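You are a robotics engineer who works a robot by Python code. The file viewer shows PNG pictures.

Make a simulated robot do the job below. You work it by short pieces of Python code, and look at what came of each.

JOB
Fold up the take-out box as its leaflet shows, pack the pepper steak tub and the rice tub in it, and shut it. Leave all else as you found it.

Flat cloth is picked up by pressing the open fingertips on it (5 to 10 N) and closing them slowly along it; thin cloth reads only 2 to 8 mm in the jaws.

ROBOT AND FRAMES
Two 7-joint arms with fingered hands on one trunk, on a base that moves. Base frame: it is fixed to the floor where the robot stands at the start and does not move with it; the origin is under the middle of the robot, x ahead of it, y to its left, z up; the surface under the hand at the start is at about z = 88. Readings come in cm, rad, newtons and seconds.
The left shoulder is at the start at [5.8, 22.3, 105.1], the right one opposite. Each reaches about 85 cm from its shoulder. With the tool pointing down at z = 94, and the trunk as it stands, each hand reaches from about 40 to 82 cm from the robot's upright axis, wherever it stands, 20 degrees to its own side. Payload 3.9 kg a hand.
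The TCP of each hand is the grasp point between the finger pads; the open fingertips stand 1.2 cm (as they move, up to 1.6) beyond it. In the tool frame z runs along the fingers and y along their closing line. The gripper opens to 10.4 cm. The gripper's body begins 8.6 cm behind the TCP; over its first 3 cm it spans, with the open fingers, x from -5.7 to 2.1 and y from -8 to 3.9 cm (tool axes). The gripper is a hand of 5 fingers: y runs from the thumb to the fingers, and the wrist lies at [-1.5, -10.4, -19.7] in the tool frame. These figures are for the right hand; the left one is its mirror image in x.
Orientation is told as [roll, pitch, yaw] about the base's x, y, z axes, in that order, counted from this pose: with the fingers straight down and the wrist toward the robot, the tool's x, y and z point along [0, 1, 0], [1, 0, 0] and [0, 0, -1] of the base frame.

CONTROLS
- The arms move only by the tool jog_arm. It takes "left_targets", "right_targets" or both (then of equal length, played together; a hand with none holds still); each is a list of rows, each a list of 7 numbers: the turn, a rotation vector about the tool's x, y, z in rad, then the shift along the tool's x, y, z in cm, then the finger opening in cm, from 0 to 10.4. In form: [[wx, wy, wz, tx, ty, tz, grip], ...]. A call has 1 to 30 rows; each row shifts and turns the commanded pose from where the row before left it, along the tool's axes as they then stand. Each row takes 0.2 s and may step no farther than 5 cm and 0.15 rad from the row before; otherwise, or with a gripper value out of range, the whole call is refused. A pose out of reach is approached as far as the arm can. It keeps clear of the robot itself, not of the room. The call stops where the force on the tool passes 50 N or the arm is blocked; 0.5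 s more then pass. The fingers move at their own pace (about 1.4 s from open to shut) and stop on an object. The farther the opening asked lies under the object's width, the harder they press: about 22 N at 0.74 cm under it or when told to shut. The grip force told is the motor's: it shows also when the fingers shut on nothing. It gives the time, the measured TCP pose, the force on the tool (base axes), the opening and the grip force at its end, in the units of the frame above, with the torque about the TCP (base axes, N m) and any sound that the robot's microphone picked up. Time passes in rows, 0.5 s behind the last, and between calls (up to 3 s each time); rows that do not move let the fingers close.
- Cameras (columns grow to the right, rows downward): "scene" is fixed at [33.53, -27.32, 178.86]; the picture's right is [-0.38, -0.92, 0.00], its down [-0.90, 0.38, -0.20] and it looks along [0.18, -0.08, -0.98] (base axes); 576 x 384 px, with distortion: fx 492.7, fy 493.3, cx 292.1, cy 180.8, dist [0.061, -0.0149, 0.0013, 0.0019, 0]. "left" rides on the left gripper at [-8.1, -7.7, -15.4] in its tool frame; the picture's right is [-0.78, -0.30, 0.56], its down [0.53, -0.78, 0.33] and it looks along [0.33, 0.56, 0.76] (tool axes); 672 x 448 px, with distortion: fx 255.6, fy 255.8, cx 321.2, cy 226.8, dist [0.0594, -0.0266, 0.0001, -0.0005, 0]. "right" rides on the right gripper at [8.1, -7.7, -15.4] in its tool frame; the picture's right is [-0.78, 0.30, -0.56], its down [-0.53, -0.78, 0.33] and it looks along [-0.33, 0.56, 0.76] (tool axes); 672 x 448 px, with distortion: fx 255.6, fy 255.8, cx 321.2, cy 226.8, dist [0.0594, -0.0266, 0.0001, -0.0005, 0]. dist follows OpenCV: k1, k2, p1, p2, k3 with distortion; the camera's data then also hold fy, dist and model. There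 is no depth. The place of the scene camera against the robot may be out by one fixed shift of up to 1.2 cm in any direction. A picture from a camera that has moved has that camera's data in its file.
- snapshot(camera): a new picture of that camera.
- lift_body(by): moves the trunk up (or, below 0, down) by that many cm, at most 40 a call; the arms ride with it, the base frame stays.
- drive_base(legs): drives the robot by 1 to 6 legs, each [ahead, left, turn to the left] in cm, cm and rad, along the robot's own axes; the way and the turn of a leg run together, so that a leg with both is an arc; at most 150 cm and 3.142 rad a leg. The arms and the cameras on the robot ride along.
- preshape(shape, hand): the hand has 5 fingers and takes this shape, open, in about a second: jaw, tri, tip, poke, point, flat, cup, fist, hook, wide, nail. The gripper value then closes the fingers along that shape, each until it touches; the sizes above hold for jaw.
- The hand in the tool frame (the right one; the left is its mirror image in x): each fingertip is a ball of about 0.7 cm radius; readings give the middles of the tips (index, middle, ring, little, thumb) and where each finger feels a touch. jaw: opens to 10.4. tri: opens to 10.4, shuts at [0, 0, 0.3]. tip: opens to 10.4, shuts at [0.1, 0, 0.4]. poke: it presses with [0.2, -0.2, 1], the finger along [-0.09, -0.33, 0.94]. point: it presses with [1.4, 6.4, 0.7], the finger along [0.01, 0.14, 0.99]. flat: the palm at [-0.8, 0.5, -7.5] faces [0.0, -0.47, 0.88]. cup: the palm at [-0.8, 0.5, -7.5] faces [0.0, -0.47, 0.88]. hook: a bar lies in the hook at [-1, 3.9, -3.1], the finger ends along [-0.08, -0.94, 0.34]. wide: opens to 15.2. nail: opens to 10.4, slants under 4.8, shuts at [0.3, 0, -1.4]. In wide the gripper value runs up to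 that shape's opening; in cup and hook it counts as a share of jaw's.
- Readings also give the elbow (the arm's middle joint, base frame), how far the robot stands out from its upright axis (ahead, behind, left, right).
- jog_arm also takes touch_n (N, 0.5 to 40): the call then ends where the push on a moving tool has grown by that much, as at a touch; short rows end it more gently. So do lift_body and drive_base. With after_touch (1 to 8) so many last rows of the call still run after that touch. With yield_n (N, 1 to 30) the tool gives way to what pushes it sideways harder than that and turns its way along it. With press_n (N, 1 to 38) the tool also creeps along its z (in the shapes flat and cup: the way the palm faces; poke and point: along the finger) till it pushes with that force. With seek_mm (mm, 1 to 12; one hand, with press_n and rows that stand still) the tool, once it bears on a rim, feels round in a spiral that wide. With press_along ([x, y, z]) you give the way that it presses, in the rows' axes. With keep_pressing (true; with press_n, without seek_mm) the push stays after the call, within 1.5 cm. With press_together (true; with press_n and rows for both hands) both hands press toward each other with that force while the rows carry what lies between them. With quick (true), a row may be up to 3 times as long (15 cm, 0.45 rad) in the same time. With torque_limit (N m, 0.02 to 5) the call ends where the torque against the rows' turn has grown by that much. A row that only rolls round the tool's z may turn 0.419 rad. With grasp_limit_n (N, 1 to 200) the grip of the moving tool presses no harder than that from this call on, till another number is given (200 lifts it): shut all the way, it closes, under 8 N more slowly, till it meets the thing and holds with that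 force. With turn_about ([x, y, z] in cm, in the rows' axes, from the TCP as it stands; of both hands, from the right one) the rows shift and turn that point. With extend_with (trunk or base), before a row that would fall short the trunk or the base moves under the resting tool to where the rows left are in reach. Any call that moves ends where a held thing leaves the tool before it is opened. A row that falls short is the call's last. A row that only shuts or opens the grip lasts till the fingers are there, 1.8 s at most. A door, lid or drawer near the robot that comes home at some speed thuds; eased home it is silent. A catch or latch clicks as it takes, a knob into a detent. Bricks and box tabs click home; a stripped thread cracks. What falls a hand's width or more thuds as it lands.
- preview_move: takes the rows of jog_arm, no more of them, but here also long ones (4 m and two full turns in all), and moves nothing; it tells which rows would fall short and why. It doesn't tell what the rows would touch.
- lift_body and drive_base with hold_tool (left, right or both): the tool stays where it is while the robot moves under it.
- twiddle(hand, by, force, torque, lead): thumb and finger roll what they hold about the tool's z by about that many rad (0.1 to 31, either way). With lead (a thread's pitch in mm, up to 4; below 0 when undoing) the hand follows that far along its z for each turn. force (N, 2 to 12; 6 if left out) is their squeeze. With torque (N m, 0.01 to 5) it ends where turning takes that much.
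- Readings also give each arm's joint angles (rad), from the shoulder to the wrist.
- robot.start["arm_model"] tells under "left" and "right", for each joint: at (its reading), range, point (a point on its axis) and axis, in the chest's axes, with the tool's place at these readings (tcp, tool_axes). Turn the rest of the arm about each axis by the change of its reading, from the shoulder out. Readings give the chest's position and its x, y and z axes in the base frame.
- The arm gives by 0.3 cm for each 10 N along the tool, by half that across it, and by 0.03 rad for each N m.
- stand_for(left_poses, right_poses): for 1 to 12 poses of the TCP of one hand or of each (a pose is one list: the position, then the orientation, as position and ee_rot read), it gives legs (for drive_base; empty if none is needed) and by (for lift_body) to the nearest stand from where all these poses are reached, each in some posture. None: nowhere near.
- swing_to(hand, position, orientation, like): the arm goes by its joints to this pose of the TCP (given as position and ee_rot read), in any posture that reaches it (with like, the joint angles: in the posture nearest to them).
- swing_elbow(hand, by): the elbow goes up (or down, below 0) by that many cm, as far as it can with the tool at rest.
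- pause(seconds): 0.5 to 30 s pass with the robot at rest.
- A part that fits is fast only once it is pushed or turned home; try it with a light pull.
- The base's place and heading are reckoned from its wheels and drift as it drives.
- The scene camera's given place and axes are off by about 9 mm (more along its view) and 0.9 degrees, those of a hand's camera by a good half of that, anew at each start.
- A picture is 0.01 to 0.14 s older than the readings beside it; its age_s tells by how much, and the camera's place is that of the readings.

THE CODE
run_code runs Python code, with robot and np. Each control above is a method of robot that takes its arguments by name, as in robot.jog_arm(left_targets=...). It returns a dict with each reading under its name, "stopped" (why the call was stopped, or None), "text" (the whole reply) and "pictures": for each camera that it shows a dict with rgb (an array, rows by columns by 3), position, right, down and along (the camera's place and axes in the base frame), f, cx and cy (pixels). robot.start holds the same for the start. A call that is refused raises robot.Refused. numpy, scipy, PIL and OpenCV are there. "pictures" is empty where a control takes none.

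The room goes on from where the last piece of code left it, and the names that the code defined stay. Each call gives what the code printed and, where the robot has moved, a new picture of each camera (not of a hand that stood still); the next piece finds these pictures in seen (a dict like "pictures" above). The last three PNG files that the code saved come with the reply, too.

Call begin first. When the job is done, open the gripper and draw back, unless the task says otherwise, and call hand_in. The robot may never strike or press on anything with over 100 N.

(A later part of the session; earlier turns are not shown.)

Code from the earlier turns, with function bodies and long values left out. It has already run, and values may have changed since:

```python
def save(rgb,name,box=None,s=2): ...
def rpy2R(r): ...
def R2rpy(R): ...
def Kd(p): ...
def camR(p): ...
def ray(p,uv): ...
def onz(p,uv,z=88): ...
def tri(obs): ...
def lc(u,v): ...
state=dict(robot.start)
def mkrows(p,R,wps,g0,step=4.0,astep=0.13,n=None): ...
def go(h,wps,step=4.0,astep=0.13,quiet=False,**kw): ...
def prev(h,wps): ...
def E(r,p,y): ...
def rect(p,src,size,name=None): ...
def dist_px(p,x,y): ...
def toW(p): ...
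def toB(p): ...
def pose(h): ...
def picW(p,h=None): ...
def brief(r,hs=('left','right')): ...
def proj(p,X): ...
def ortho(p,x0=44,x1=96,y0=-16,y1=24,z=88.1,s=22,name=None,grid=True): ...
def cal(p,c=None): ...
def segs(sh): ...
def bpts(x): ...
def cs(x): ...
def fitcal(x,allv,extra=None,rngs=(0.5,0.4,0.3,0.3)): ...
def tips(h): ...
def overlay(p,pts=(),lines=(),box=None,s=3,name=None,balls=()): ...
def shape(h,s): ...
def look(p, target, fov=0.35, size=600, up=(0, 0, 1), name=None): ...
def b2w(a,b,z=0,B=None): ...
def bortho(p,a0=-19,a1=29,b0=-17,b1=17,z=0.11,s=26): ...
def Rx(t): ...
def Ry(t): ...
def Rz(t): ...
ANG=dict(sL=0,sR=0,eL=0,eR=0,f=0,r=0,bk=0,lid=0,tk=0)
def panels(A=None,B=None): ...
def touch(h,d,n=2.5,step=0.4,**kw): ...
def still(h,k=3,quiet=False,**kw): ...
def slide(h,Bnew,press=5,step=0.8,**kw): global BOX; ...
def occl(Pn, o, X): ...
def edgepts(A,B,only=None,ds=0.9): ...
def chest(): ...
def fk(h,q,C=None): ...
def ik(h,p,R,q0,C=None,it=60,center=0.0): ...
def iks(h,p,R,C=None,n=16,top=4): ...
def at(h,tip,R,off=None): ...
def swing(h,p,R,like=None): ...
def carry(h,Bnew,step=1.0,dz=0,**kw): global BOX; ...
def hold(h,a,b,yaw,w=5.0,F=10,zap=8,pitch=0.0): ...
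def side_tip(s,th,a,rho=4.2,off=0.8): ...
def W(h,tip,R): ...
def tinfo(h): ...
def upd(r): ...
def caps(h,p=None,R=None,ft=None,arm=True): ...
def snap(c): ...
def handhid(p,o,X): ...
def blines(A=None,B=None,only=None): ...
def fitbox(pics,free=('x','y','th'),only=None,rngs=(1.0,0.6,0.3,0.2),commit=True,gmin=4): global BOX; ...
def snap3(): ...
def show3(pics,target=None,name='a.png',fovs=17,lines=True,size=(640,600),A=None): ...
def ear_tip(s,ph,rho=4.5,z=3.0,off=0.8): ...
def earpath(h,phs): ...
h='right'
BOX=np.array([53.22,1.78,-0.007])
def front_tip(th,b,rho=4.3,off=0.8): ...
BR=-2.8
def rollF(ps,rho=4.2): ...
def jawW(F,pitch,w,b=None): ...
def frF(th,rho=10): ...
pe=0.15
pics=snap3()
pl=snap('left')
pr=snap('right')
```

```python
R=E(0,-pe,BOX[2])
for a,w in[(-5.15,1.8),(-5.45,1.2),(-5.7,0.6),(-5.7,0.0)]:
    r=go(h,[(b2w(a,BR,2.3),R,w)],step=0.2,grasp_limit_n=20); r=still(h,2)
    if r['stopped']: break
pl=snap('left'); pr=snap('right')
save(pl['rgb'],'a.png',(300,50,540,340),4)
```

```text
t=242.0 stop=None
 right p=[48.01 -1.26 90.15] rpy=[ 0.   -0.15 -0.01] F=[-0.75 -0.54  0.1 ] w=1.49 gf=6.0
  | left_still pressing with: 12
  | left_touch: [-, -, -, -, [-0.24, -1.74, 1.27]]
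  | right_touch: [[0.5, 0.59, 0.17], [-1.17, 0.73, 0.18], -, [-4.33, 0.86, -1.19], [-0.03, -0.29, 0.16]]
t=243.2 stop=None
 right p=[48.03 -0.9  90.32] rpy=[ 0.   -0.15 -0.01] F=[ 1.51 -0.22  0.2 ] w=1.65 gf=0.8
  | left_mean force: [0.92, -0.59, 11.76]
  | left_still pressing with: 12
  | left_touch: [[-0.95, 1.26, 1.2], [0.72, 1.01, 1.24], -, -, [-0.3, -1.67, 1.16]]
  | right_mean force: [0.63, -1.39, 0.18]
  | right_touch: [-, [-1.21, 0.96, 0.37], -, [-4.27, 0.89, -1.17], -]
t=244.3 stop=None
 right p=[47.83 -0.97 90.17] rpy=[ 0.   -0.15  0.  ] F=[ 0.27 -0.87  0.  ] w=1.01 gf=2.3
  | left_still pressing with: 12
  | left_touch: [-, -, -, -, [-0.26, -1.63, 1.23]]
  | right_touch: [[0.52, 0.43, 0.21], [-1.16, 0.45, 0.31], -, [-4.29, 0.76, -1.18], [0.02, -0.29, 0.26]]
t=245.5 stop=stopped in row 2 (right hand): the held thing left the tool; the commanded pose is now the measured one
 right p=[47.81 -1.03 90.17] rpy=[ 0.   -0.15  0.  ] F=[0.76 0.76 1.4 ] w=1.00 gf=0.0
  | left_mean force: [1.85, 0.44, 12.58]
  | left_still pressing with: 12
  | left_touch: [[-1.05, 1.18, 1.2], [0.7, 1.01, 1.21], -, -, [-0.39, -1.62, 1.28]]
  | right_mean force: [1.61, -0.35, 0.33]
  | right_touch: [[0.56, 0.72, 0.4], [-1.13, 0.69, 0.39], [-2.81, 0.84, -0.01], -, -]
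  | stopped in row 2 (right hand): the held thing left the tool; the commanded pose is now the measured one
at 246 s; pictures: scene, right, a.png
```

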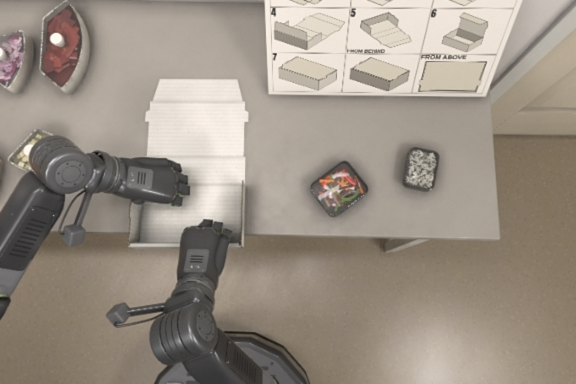

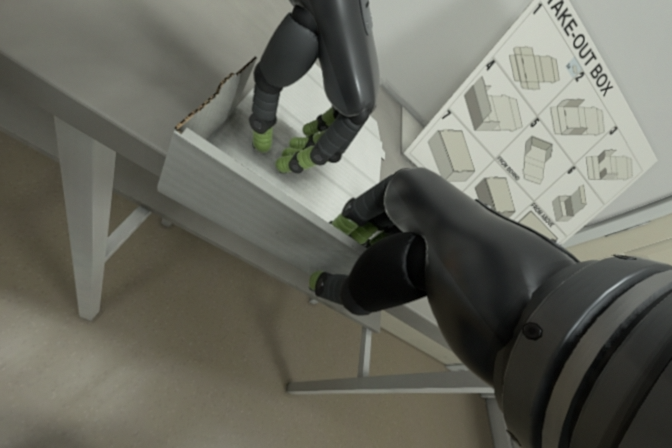

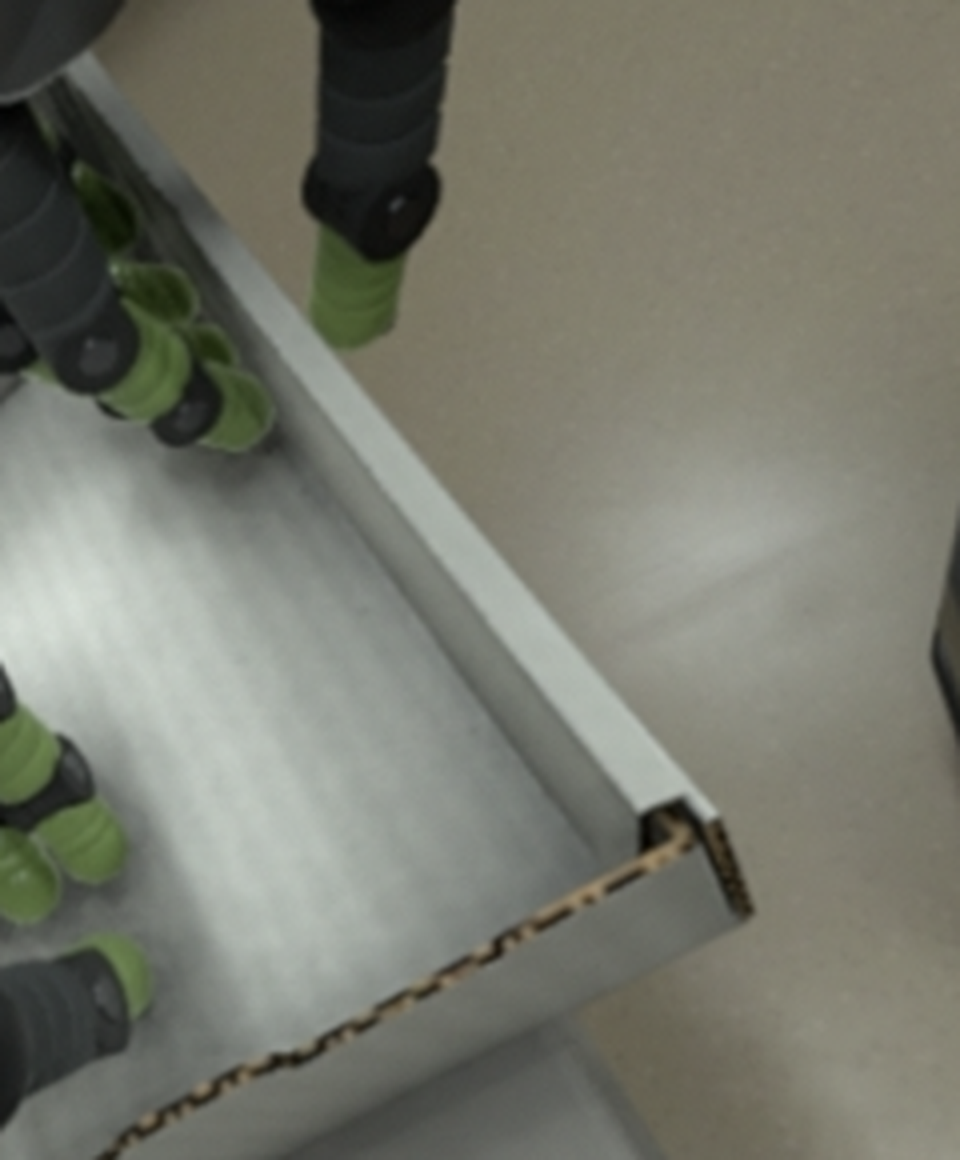

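```python
r=go(h,[(b2w(-5.5,BR,2.2),R,0.0)],step=0.2,grasp_limit_n=22); r=still(h,5)
print(r['text'][-300:])
pl=snap('left'); pr=snap('right')
save(pl['rgb'],'a.png',(300,50,540,340),4)
```

```text
t=247.1 stop=None
 right p=[47.71 -0.98 90.35] rpy=[ 0.   -0.14 -0.  ] F=[-0.87  0.5  -2.4 ] w=0.54 gf=21.5
  | left_still pressing with: 12
  | left_touch: [[-0.97, 1.42, 1.19], -, -, -, [-0.43, -1.56, 1.16]]
  | right_touch: [[0.48, 0.41, 0.23], [-1.1, 0.36, 0.22], [-2.66, 0.5, -0.1], [-4.31, 0.67, -1.14], [0.04, -0.18, 0.31]]
t=248.2 stop=None
 right p=[47.73 -1.01 90.38] rpy=[ 0.   -0.15 -0.  ] F=[-0.93  0.14 -3.1 ] w=0.55 gf=22.1
  | left_mean force: [1.36, -0.14, 12.16]
  | left_still pressing with: 12
  | left_touch: [[-1.05, 1.13, 1.17], -, -, -, [-0.26, -1.55, 1.21]]
  | right_mean force: [-0.81, 1.36, -2.72]
  | right_touch: [[0.64, 0.33, 0.12], [-1.08, 0.46, 0.13], [-2.71, 0.51, -0.11], [-4.3, 0.71, -1.15], [-0.01, -0.16, 0.32]]
low a turn about the tool's z of: [0.175, 0.0]
trunk travel left (down, up): [-29.9, 9.2]
robot x, y, heading: [2.35, 5.93, -0.408]
stands out: [62.6, 36.8, 38.4, 28.2]
chest position: [0.98, 7.08, 118.54]
chest axes: [[0.9163, -0.3992, -0.0328], [0.3993, 0.9168, -0.0006], [0.0303, -0.0125, 0.9995]]
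at 248 s; pictures: scene, right, a.png
```

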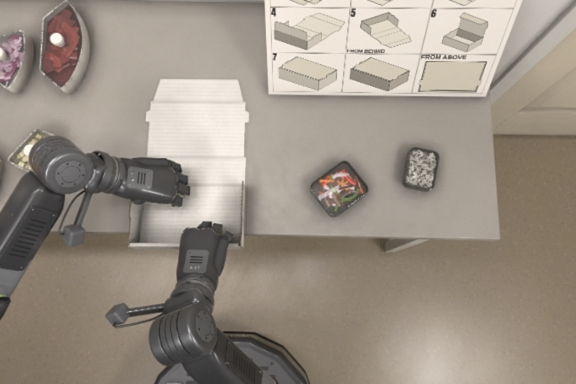

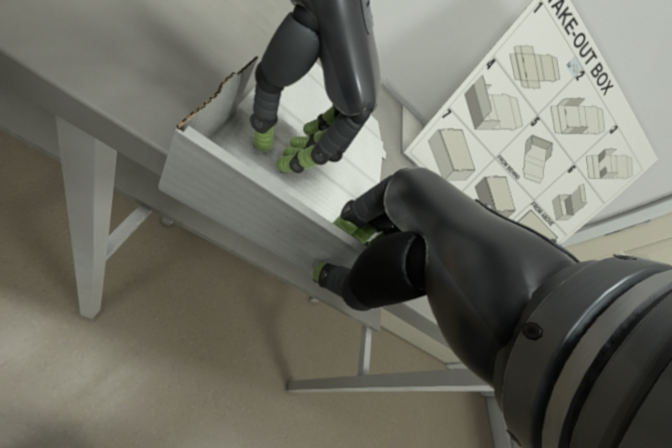

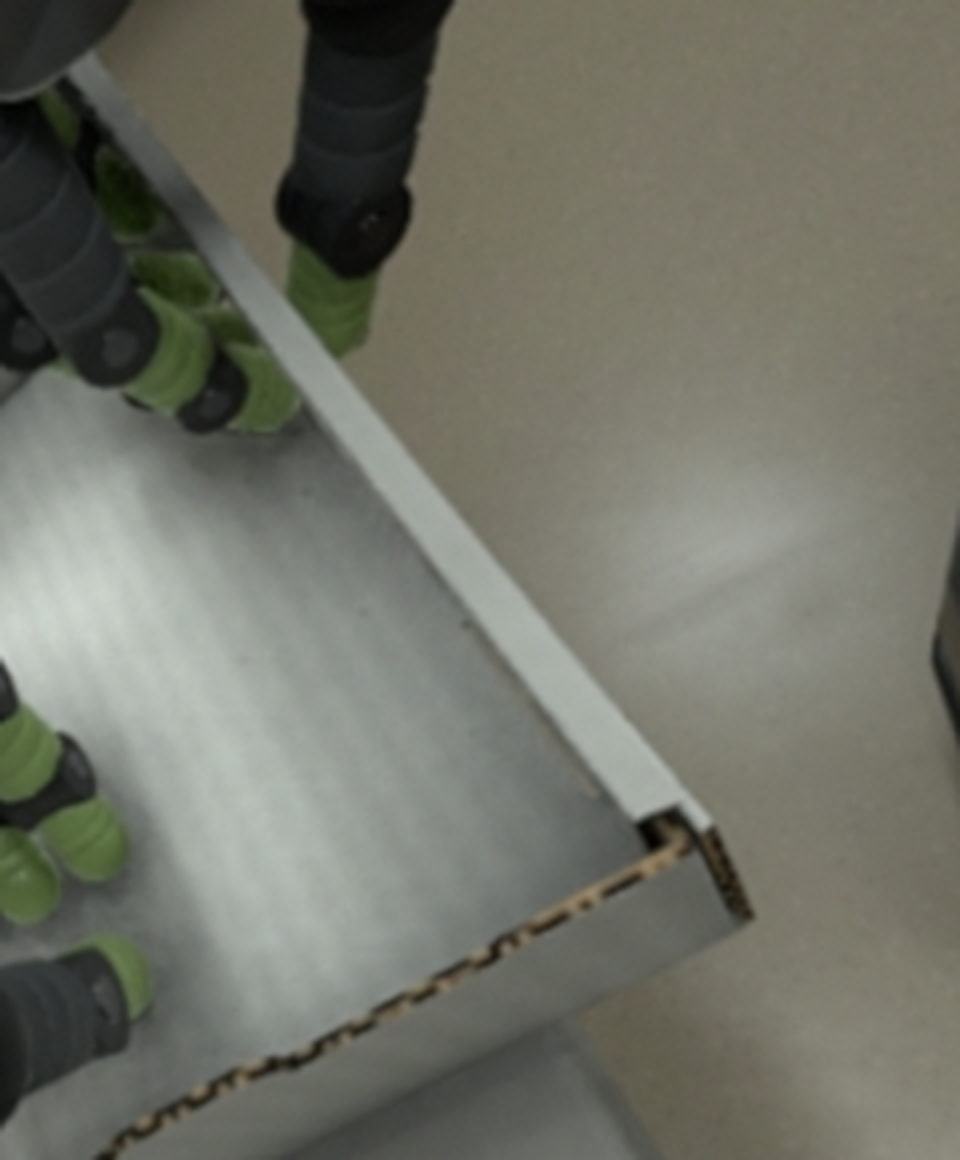

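```python
print([k for k in state if not k.startswith(('left','right'))])
r=go(h,[(None,None,3.0)]); r=still(h,4)
pl=snap('left'); pr=snap('right')
save(pl['rgb'],'a.png',(300,50,540,340),4)
```

```text
['stopped', 'text', 't', 'trunk travel left (down, up)', 'robot x, y, heading', 'stands out', 'chest position', 'chest axes', 'pictures', 'arm_model', 'taken', 'stopped in row 8 (left hand)', 'stopped in row 7 (left hand)', 'stopped in row 8 (right hand)', 'stopped in row 2 (left hand)', 'stopped in row 2 (right hand)']
t=250.8 stop=None
 right p=[47.71 -0.99 90.42] rpy=[ 0.   -0.15 -0.01] F=[ 1.59 -0.4   1.1 ] w=3.00 gf=0.2
  | left_mean force: [1.61, -0.25, 11.97]
  | left_still pressing with: 12
  | left_touch: [[-1.09, 1.29, 1.21], -, -, -, [-0.32, -1.59, 1.25]]
  | right_mean force: [0.44, -0.05, -0.51]
  | right_touch: [[0.68, 1.63, 0.61], -, -, -, -]
t=251.7 stop=None
 right p=[47.69 -0.99 90.39] rpy=[ 0.   -0.15 -0.01] F=[ 1.25 -0.11  0.1 ] w=3.11 gf=0.1
  | left_mean force: [1.08, -0.09, 12.01]
  | left_still pressing with: 12
  | left_touch: [-, -, -, -, [-0.32, -1.57, 1.23]]
  | right_mean force: [0.65, -0.32, 0.55]
  | right_touch: [[0.59, 1.63, 0.52], -, -, -, -]
at 252 s; pictures: scene, right, a.png
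```

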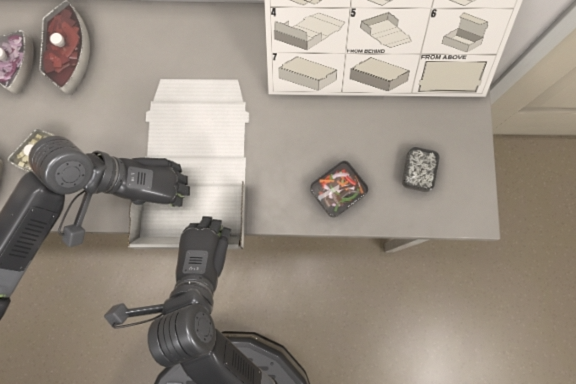

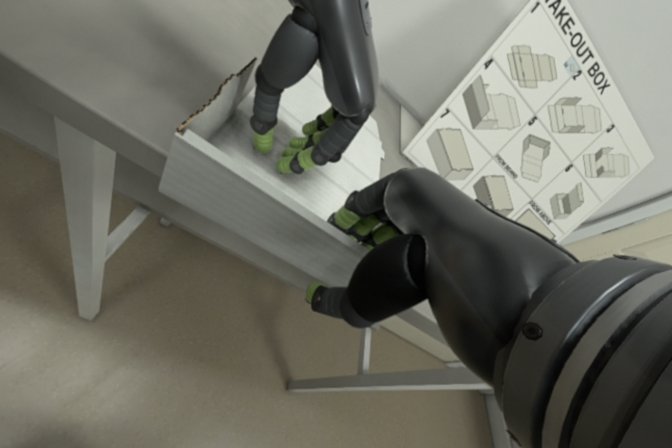

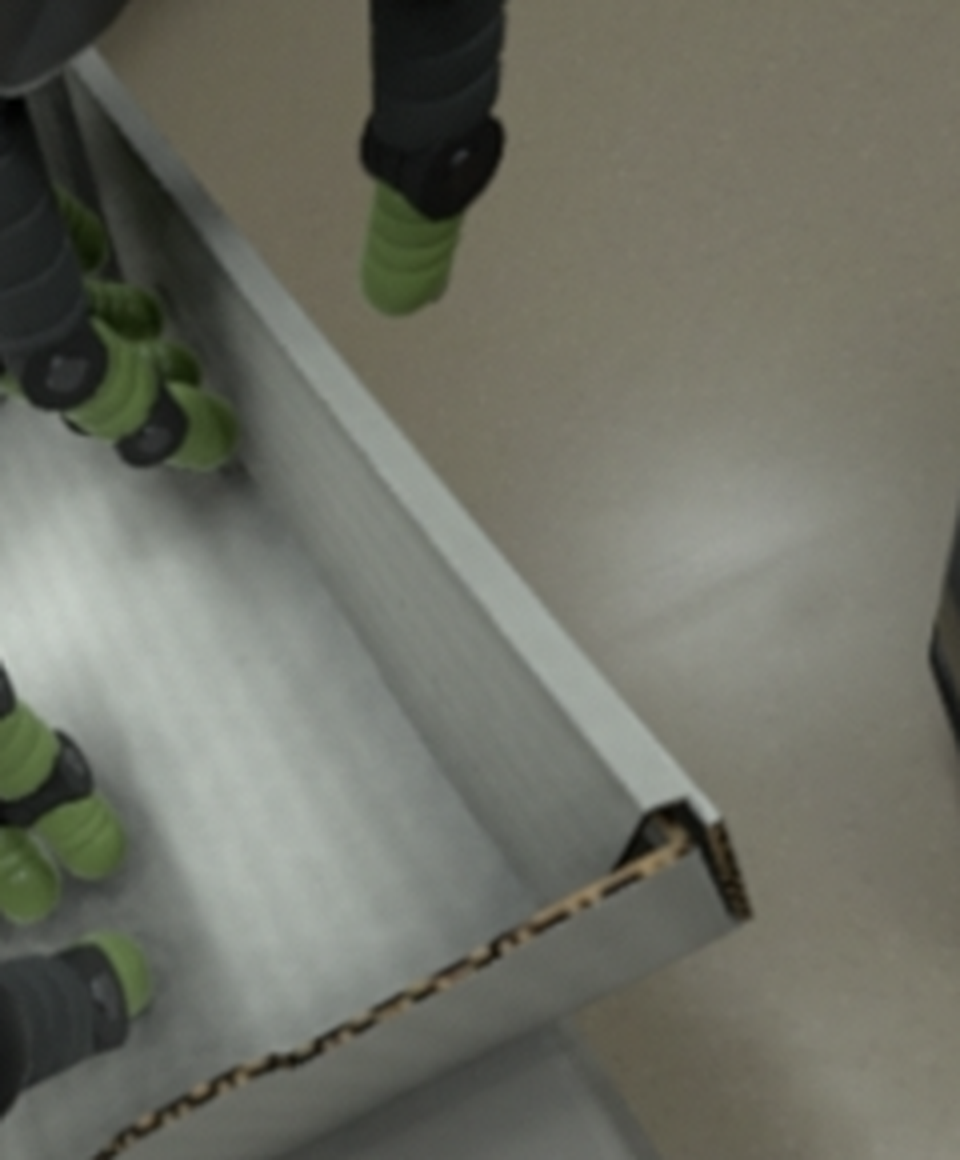

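```python
r=go(h,[(None,None,0.0)],grasp_limit_n=22); r=still(h,3)
p,R=pose('left'); go('left',[(p+[0,0,8],),(b2w(3,10,11),E(0,-0.25,-1.75))],step=2)
pl=snap('left'); ps=snap('scene'); pr=snap('right')
ANG.update(r=180,f=90,sL=90,sR=90); BOX=np.array([53.45,1.9,0.0]); fitbox([pl,pr,ps],rngs=(0.5,0.3,0.2))
print(state['left_joint angles'])
```

```text
t=254.3 stop=None
 right p=[47.44 -1.14 90.19] rpy=[ 0.   -0.14 -0.01] F=[-3.63 -0.92  0.8 ] w=1.52 gf=22.3
  | left_mean force: [1.31, 0.08, 12.11]
  | left_still pressing with: 12
  | left_touch: [[-0.97, 1.22, 1.2], -, -, -, [-0.31, -1.68, 1.21]]
  | right_mean force: [-0.21, -0.24, 0.25]
  | right_touch: [[0.45, 0.96, 0.13], [-1.19, 0.98, 0.06], [-2.72, 1.14, -0.12], [-4.32, 1.39, -1.3], [0.04, 0.31, 0.1]]
t=255.2 stop=None
 right p=[47.38 -1.11 90.22] rpy=[ 0.   -0.14 -0.  ] F=[-3.36 -0.8  -0.9 ] w=1.32 gf=21.3
  | left_mean force: [2.15, -1.04, 11.26]
  | left_still pressing with: 12
  | left_touch: [[-1.01, 1.34, 1.26], -, -, -, [-0.27, -1.57, 1.23]]
  | right_mean force: [-3.39, 0.01, 0.23]
  | right_touch: [[0.5, 0.87, 0.17], [-1.02, 1.02, 0.04], [-2.71, 1.11, -0.14], [-4.12, 1.26, -1.26], [0.01, 0.27, 0.1]]
t=257.7 stop=None
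 left p=[56.21 11.69 98.07] rpy=[ 0.   -0.25 -1.75] F=[0.16 0.39 0.3 ] w=0.88 gf=0.1
  | right_touch: [[0.65, 1.11, 0.15], [-1.02, 0.93, 0.13], [-2.6, 0.75, -0.21], -, [0.03, 0.34, 0.23]]
fit [53.996, 1.656, -0.017] {} n 302 med 0.38
[1.204, 0.361, -0.696, 0.925, 1.707, -1.662, -1.288]
at 258 s; pictures: scene, right, left
```

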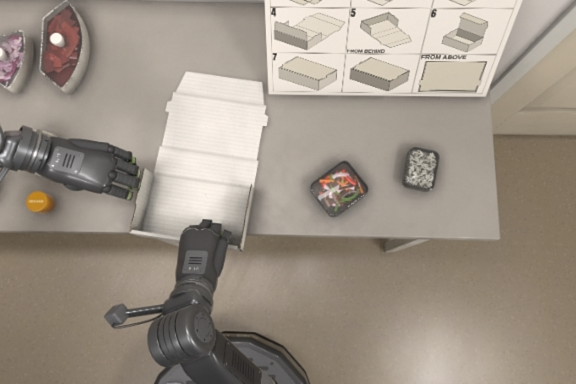

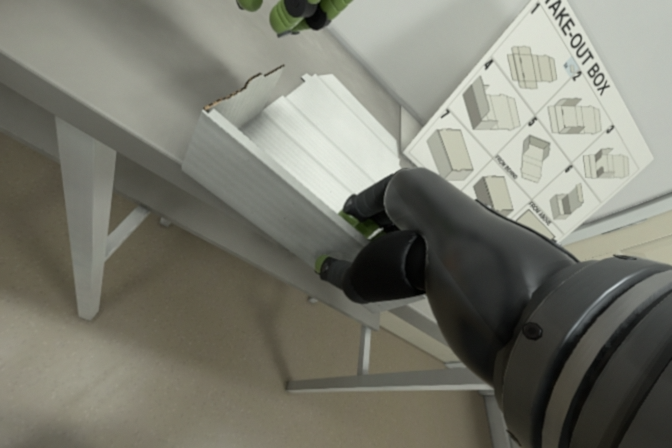

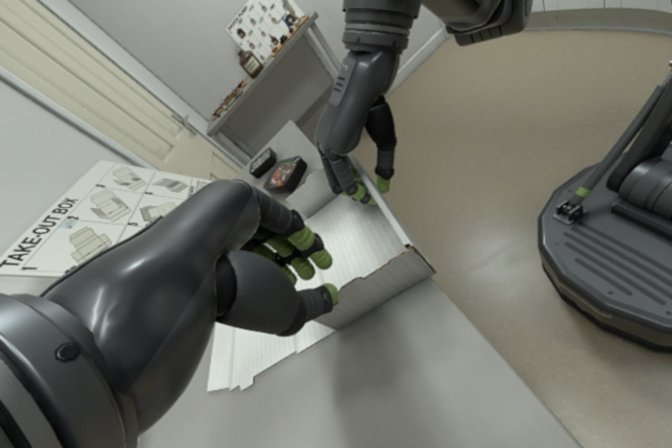

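```python
BOX=np.array([54.3,1.0,-0.18]); fitbox([pl,pr,ps],rngs=(1.5,1,0.5,0.3,0.2)); show3([pl,pr,ps],b2w(0,0,2))
print(state['right_joint angles'],toW(state['right_elbow']))
def carryW(h,Bnew,dz=0):
    p,R=pose(h); dth=Bnew[2]-BOX[2]
    return (Rz(dth)@(p-[BOX[0],BOX[1],0])+[Bnew[0],Bnew[1],dz],Rz(dth)@R)
prev(h,[carryW(h,[54.3,2,0.0]),carryW(h,[59,2,0.0])])
```

```text
fit [54.42, 0.707, -0.123] {} n 673 med 0.46
[0.442, -0.082, -0.607, 1.948, 2.857, 1.663, -2.613] [ 16.46 -18.03  89.29]
right hand would fall short: row 2 (row 2: the arm would meet the robot's body; short by 4.6 cm and 0.0 rad; another posture of the arm reaches the last pose; with extend_with the robot looks for a place from which the rows are in reach)
right fingertips at the last pose, as now bent (base frame): [[51.9, -15.2, 90.2], [51.3, -16.8, 90.3], [50.7, -18.3, 90.6], [50.2, -19.7, 91.8], [50.2, -15.3, 90.2]]
at 258 s; pictures: scene, a.png
```

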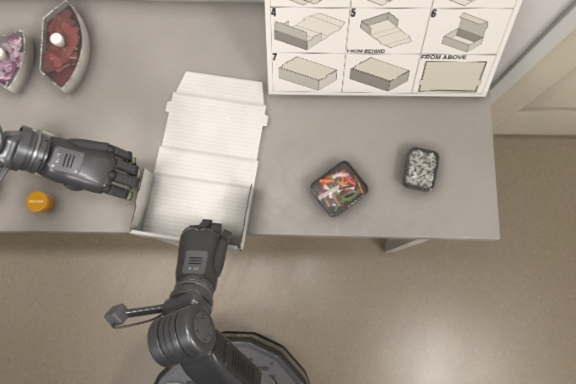

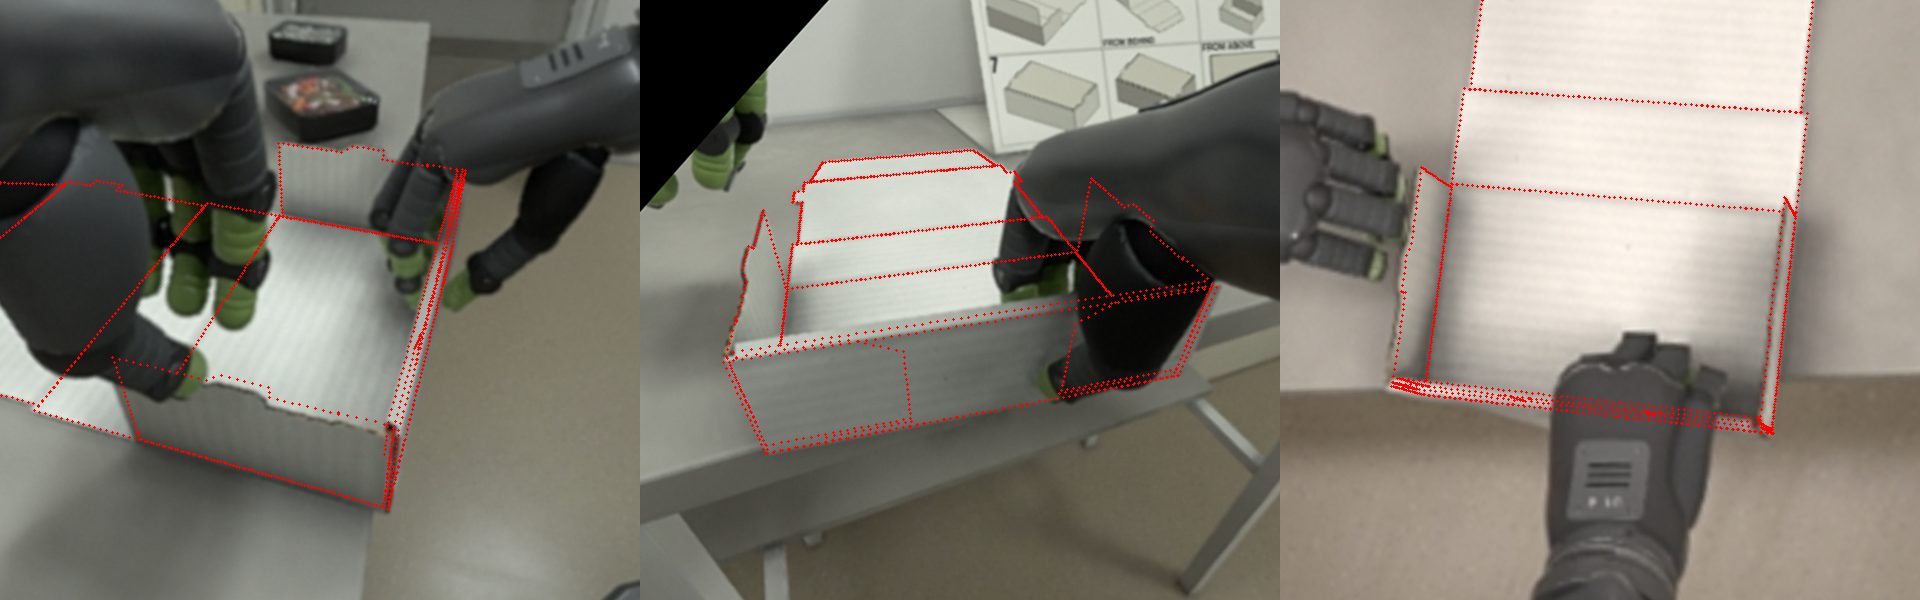

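```python
p,R=pose('left'); go('left',[(p+[0,2,3],)],quiet=True); shape('left','point'); still('left',3,quiet=True)
RS=E(0,-0.05,-1.57+BOX[2]+0.15)
prev('left',[W('left',b2w(-5.55,5.5,9),RS),W('left',b2w(-5.55,5.5,6),RS)])
go('left',[W('left',b2w(-5.55,5.5,10),RS),W('left',b2w(-5.55,5.5,7.6),RS)],step=2)
pics=snap3(); show3(pics,b2w(-5.5,5,5),fovs=9,lines=False)
```

```text
every row is in reach
left fingertips at the last pose, as now bent (base frame): [[50.6, -7.4, 94.1], [55.5, -1.5, 99.4], [57.1, -1.8, 100.0], [58.2, -2.2, 100.4], [51.5, -4.2, 96.6]]
t=262.3 stop=None
 left p=[51.   13.2  95.22] rpy=[-0.   -0.05 -1.55] F=[-0.87  0.5  -1.  ] w=0.01 gf=0.2
  | right_touch: [[0.82, 1.15, 0.15], [-0.99, 0.88, 0.06], [-2.58, 0.68, -0.26], -, [0.03, 0.37, 0.26]]
at 262 s; pictures: scene, left, a.png
```

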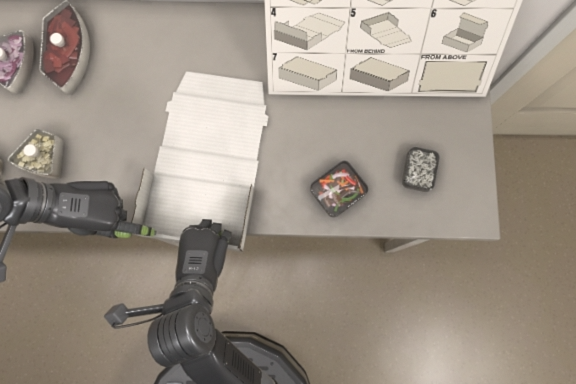

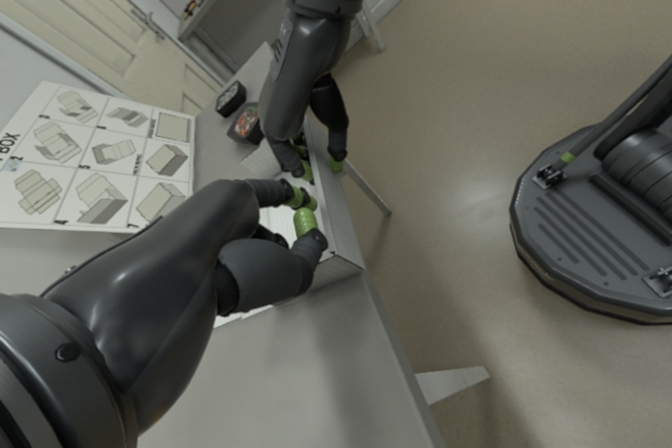

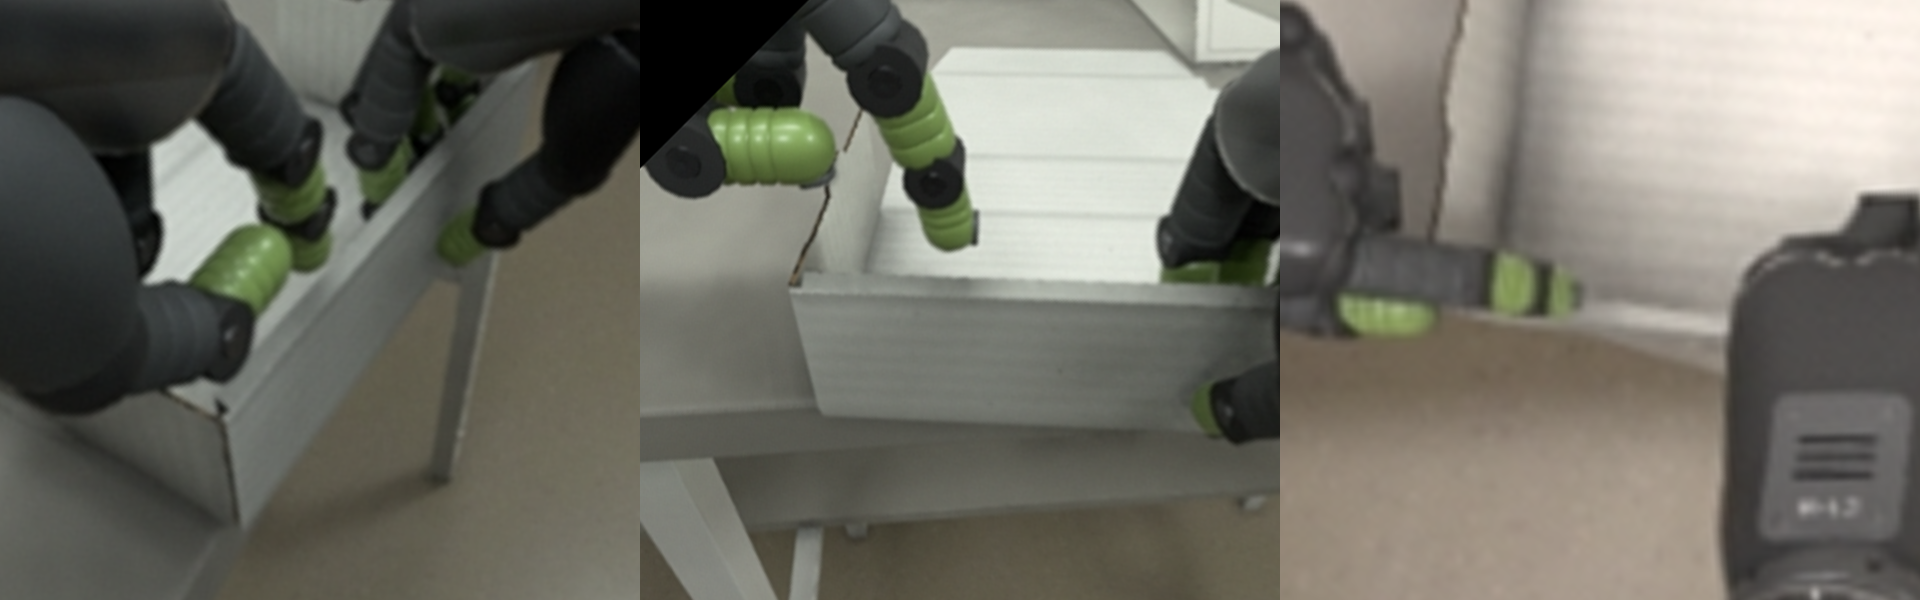

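```python
still('right',3,grasp_limit_n=9)
r=touch('left',[0,0,-2.0],n=3,step=0.15); tinfo('left'); print(tips('left')[0]-b2w(-5.55,5.5,0))
r=still('left',8,press_n=7); tinfo('left')
pics=snap3(); show3(pics,b2w(-5.5,5,5),fovs=9,lines=False)
```

```text
t=263.4 stop=None
 right p=[47.59 -0.9  90.3 ] rpy=[ 0.   -0.15 -0.01] F=[-0.34  0.29  0.7 ] w=0.96 gf=9.3
  | left_mean force: [0.11, -0.03, -0.21]
  | right_mean force: [0.01, -0.14, 0.01]
  | right_touch: [[0.65, 0.99, 0.32], [-1.03, 0.9, 0.0], [-2.52, 0.85, -0.2], -, [-0.04, 0.31, 0.18]]
t=266.7 stop=None
 left p=[50.87 13.23 93.28] rpy=[-0.   -0.05 -1.55] F=[ 0.97 -0.23  0.2 ] w=9.58 gf=0.1
  | right_touch: [[0.63, 0.88, 0.23], [-0.96, 0.93, 0.22], -, [-4.22, 0.93, -1.39], [0.03, 0.33, 0.32]]
   idx [49.61  7.04 93.65] touch None
[0.02 0.19 5.67]
t=268.8 stop=None
 left p=[51.03 12.83 91.31] rpy=[-0.   -0.05 -1.55] F=[-0.34  1.05  3.2 ] w=9.58 gf=0.2
  | left_mean force: [0.24, 0.11, 1.21]
  | left_touch: [-, -, -, -, [-2.22, 2.92, -2.27]]
  | right_mean force: [-0.31, -0.19, 0.02]
  | right_touch: [[0.61, 0.87, 0.32], [-1.08, 0.88, 0.23], -, -, [-0.02, 0.35, 0.3]]
   idx [49.75  6.65 91.73] touch [None, None, None, None, [-2.22, 2.92, -2.27]]
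at 269 s; pictures: scene, left, a.png
```

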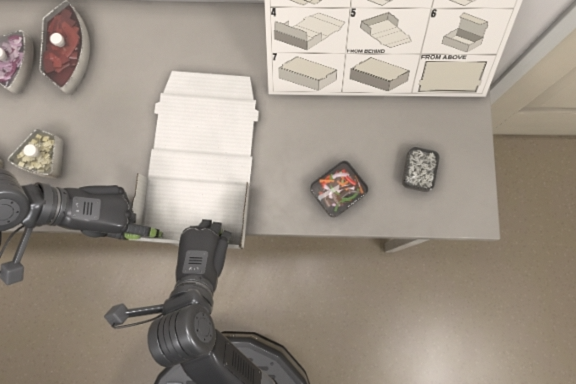

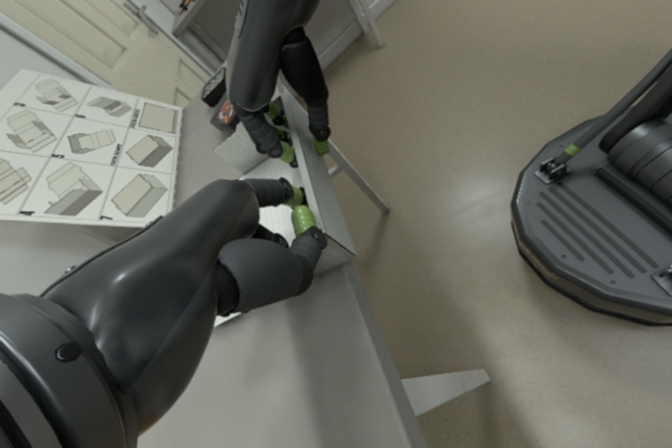

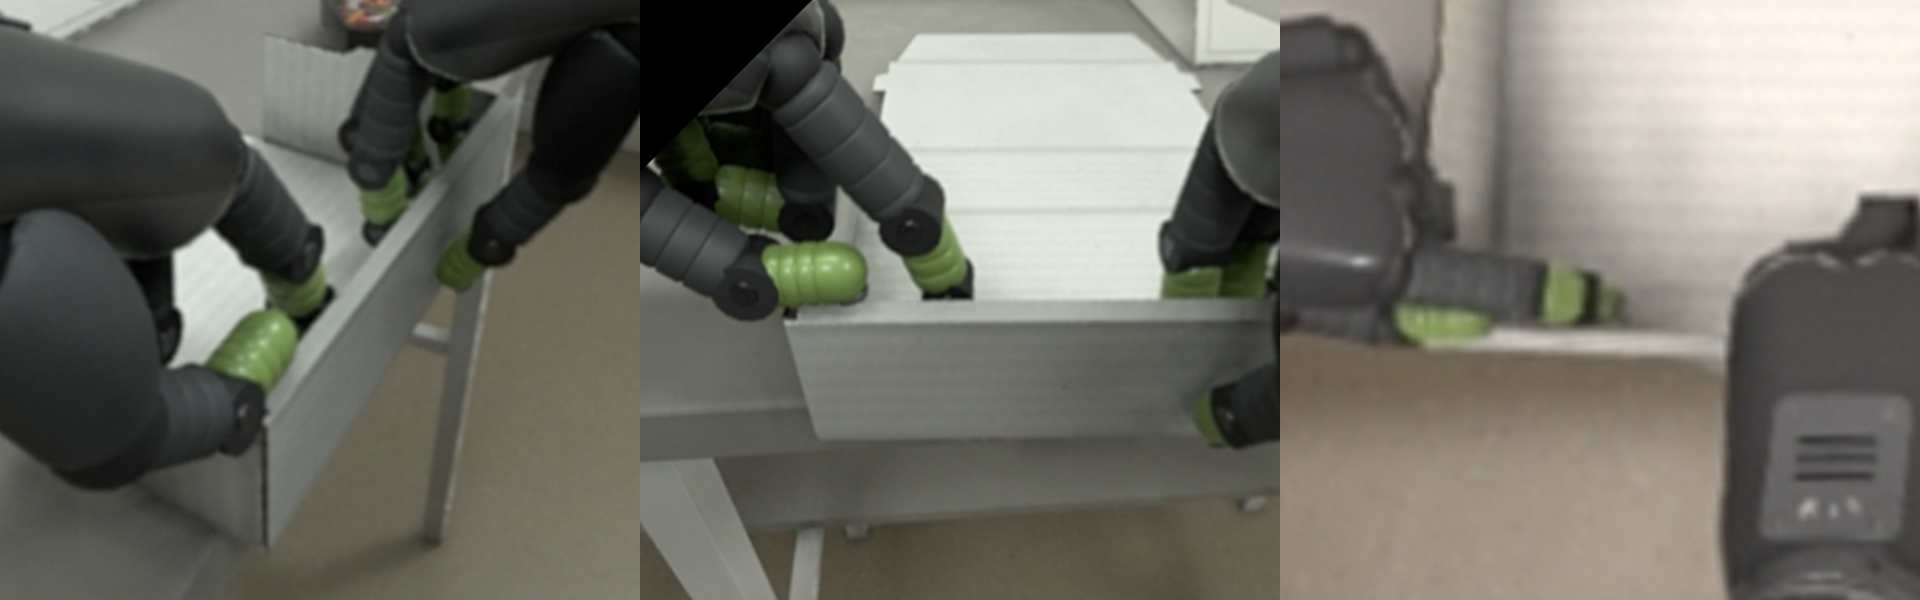

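```python
p,R=pose('left'); go('left',[(p+[0.3,0,1.5],),(p+[0.3,0,6],)],step=1)
BOX=np.array([53.9,1.2,-0.05]); pics=snap3(); fitbox(pics,rngs=(1.5,1,0.5,0.3,0.2)); show3(pics,b2w(-3,2,3),fovs=13)
```

```text
t=270.7 stop=None
 left p=[51.15 12.88 97.13] rpy=[-0.   -0.05 -1.55] F=[ 0.16  0.39 -0.1 ] w=9.58 gf=0.0
  | right_touch: [[0.59, 0.99, 0.26], [-1.05, 0.89, 0.08], -, -, [-0.03, 0.34, 0.32]]
fit [54.228, 1.065, -0.07] {} n 577 med 0.4
at 271 s; pictures: scene, left, a.png
```

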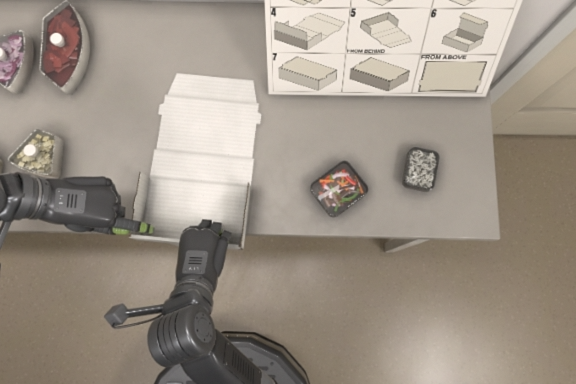

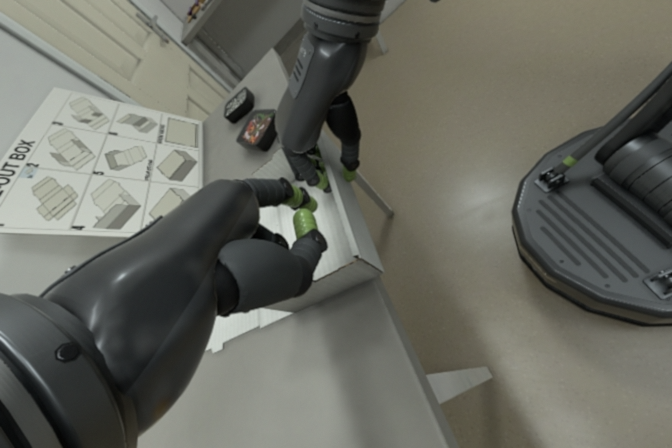

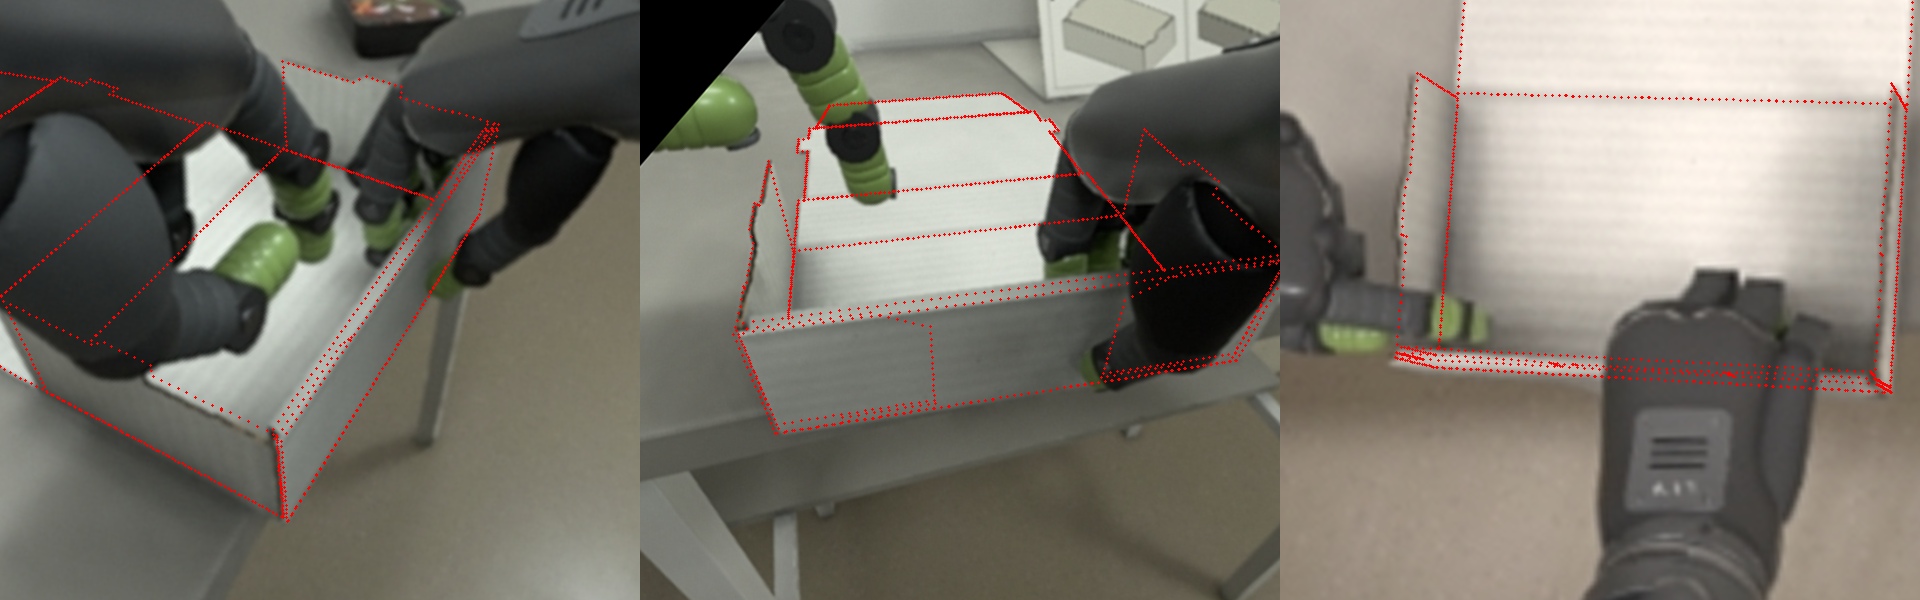

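```python
p,R=pose('left'); go('left',[(p+[0,6,4],E(0,-0.2,-1.2))],step=2,quiet=True)
p,R=pose('right')
go('right',[(p+[0.5,0,0],R,2.0),(p+[1.0,0,0.2],R,3.5),(p+[1.3,0,0.5],R,5.5)],step=0.2)
still('right',3,quiet=True)
p,R=pose('right'); go('right',[(p+[0,0,4],),(p+[-1,-3,9],E(0,-0.3,0.2))],step=1.5)
ANG.update(r=147,f=87); pics=snap3(); fitbox(pics,free=('x','y','th','f','r'),rngs=(1,0.5,0.3,0.2)); show3(pics,b2w(-3,0,3),fovs=14)
c,Rc=chest()
for dz in(0,8):
    C=(c+[0,0,dz],Rc); print('dz',dz)
    for nm,p,R in [('p0',[48,-1,90.2],E(0,0,0)),('p1',[54,-1,90.2],E(0,0.2,0)),('p2',[54,-1,90.2],E(0,-0.3,0)),('p3',[44,-12,104],E(0,-0.1,0.3))]:
        print(' ',nm,[(o[0].round(1).tolist(),round(float(o[1]),2),o[2].round().tolist()) for o in iks('right',p,R,C,top=3)])
```

```text
t=274.7 stop=None
 right p=[48.74 -1.05 90.78] rpy=[ 0.   -0.15 -0.01] F=[ 0.05  0.13 -0.4 ] w=5.51 gf=0.1
t=276.7 stop=None
 right p=[48.54 -2.35 96.77] rpy=[ 0.   -0.22  0.08] F=[ 0.26 -0.1   0.3 ] w=5.51 gf=0.1
  | right hand out of reach, approached as far as the arm can: row 5 (row 5: the arm would meet the robot's body; short by 0.5 cm and 0.017 rad)
fit [53.511, 1.177, -0.08] {'f': 88, 'r': 135} n 807 med 0.25
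dz 0
  p0 [([1.6, 0.4, -1.9, 1.9, -2.3, 1.3, -1.4], 0.56, [33.0, -31.0, 119.0]), ([1.4, 0.4, -1.6, 1.9, 0.7, -1.5, 1.5], 0.52, [32.0, -32.0, 111.0]), ([0.7, 0.2, -0.8, 1.9, 0.2, -1.8, 0.9], 0.23, [24.0, -25.0, 95.0])]
  p1 [([1.6, 0.3, -1.8, 1.5, -2.0, 1.2, -1.9], 0.68, [34.0, -29.0, 118.0]), ([1.3, 0.3, -1.4, 1.5, 0.9, -1.4, 1.1], 0.56, [33.0, -29.0, 110.0]), ([1.1, 0.2, -1.1, 1.5, 0.6, -1.6, 1.0], 0.39, [31.0, -27.0, 104.0])]
  p2 [([1.1, 0.4, -1.3, 1.8, 0.2, -1.5, 1.3], 0.55, [29.0, -31.0, 103.0]), ([0.7, 0.2, -0.9, 1.8, -0.1, -1.5, 0.9], 0.53, [24.0, -27.0, 95.0]), ([1.6, 0.3, -2.0, 1.8, -2.6, 1.3, -1.2], 0.22, [34.0, -30.0, 119.0])]
  p3 [([1.5, 0.9, -1.3, 2.2, 1.0, -1.4, 1.1], 0.27, [24.0, -46.0, 117.0]), ([1.2, 0.8, -1.0, 2.2, 0.9, -1.6, 0.9], 0.27, [25.0, -44.0, 110.0]), ([1.7, 0.9, -1.5, 2.2, -2.1, 1.3, -2.0], 0.27, [24.0, -46.0, 121.0])]
dz 8
  p0 [([0.6, 0.2, -0.9, 1.8, 0.1, -1.6, 0.9], 0.44, [22.0, -27.0, 101.0]), ([1.5, 0.3, -1.9, 1.8, -2.5, 1.2, -1.4], 0.39, [33.0, -30.0, 121.0]), ([0.4, -0.2, -0.5, 1.8, 2.9, 1.5, -2.7], 0.0, [14.0, -16.0, 96.0])]
  p1 [([1.5, 0.2, -1.8, 1.4, -2.1, 1.1, -1.8], 0.65, [34.0, -28.0, 121.0]), ([1.1, 0.2, -1.3, 1.4, 0.7, -1.4, 1.1], 0.64, [31.0, -28.0, 112.0]), ([0.9, 0.1, -0.9, 1.4, 0.4, -1.5, 0.9], 0.5, [28.0, -25.0, 106.0])]
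  p2 [([0.5, 0.1, -0.8, 1.7, -0.3, -1.3, 0.9], 0.53, [19.0, -24.0, 98.0]), ([1.5, 0.2, -2.1, 1.7, -2.8, 1.2, -1.1], 0.07, [34.0, -28.0, 122.0]), ([0.4, 0.0, -0.7, 1.7, 2.8, 1.2, -2.4], 0.05, [16.0, -21.0, 97.0])]
  p3 [([1.0, 0.8, -1.0, 2.2, 0.7, -1.4, 0.9], 0.27, [22.0, -44.0, 114.0]), ([0.7, 0.6, -0.7, 2.2, 0.6, -1.6, 0.7], 0.27, [21.0, -40.0, 107.0]), ([1.4, 0.9, -1.5, 2.2, -2.4, 1.2, -2.0], 0.27, [24.0, -46.0, 123.0])]
at 277 s; pictures: scene, right, left, a.png
```

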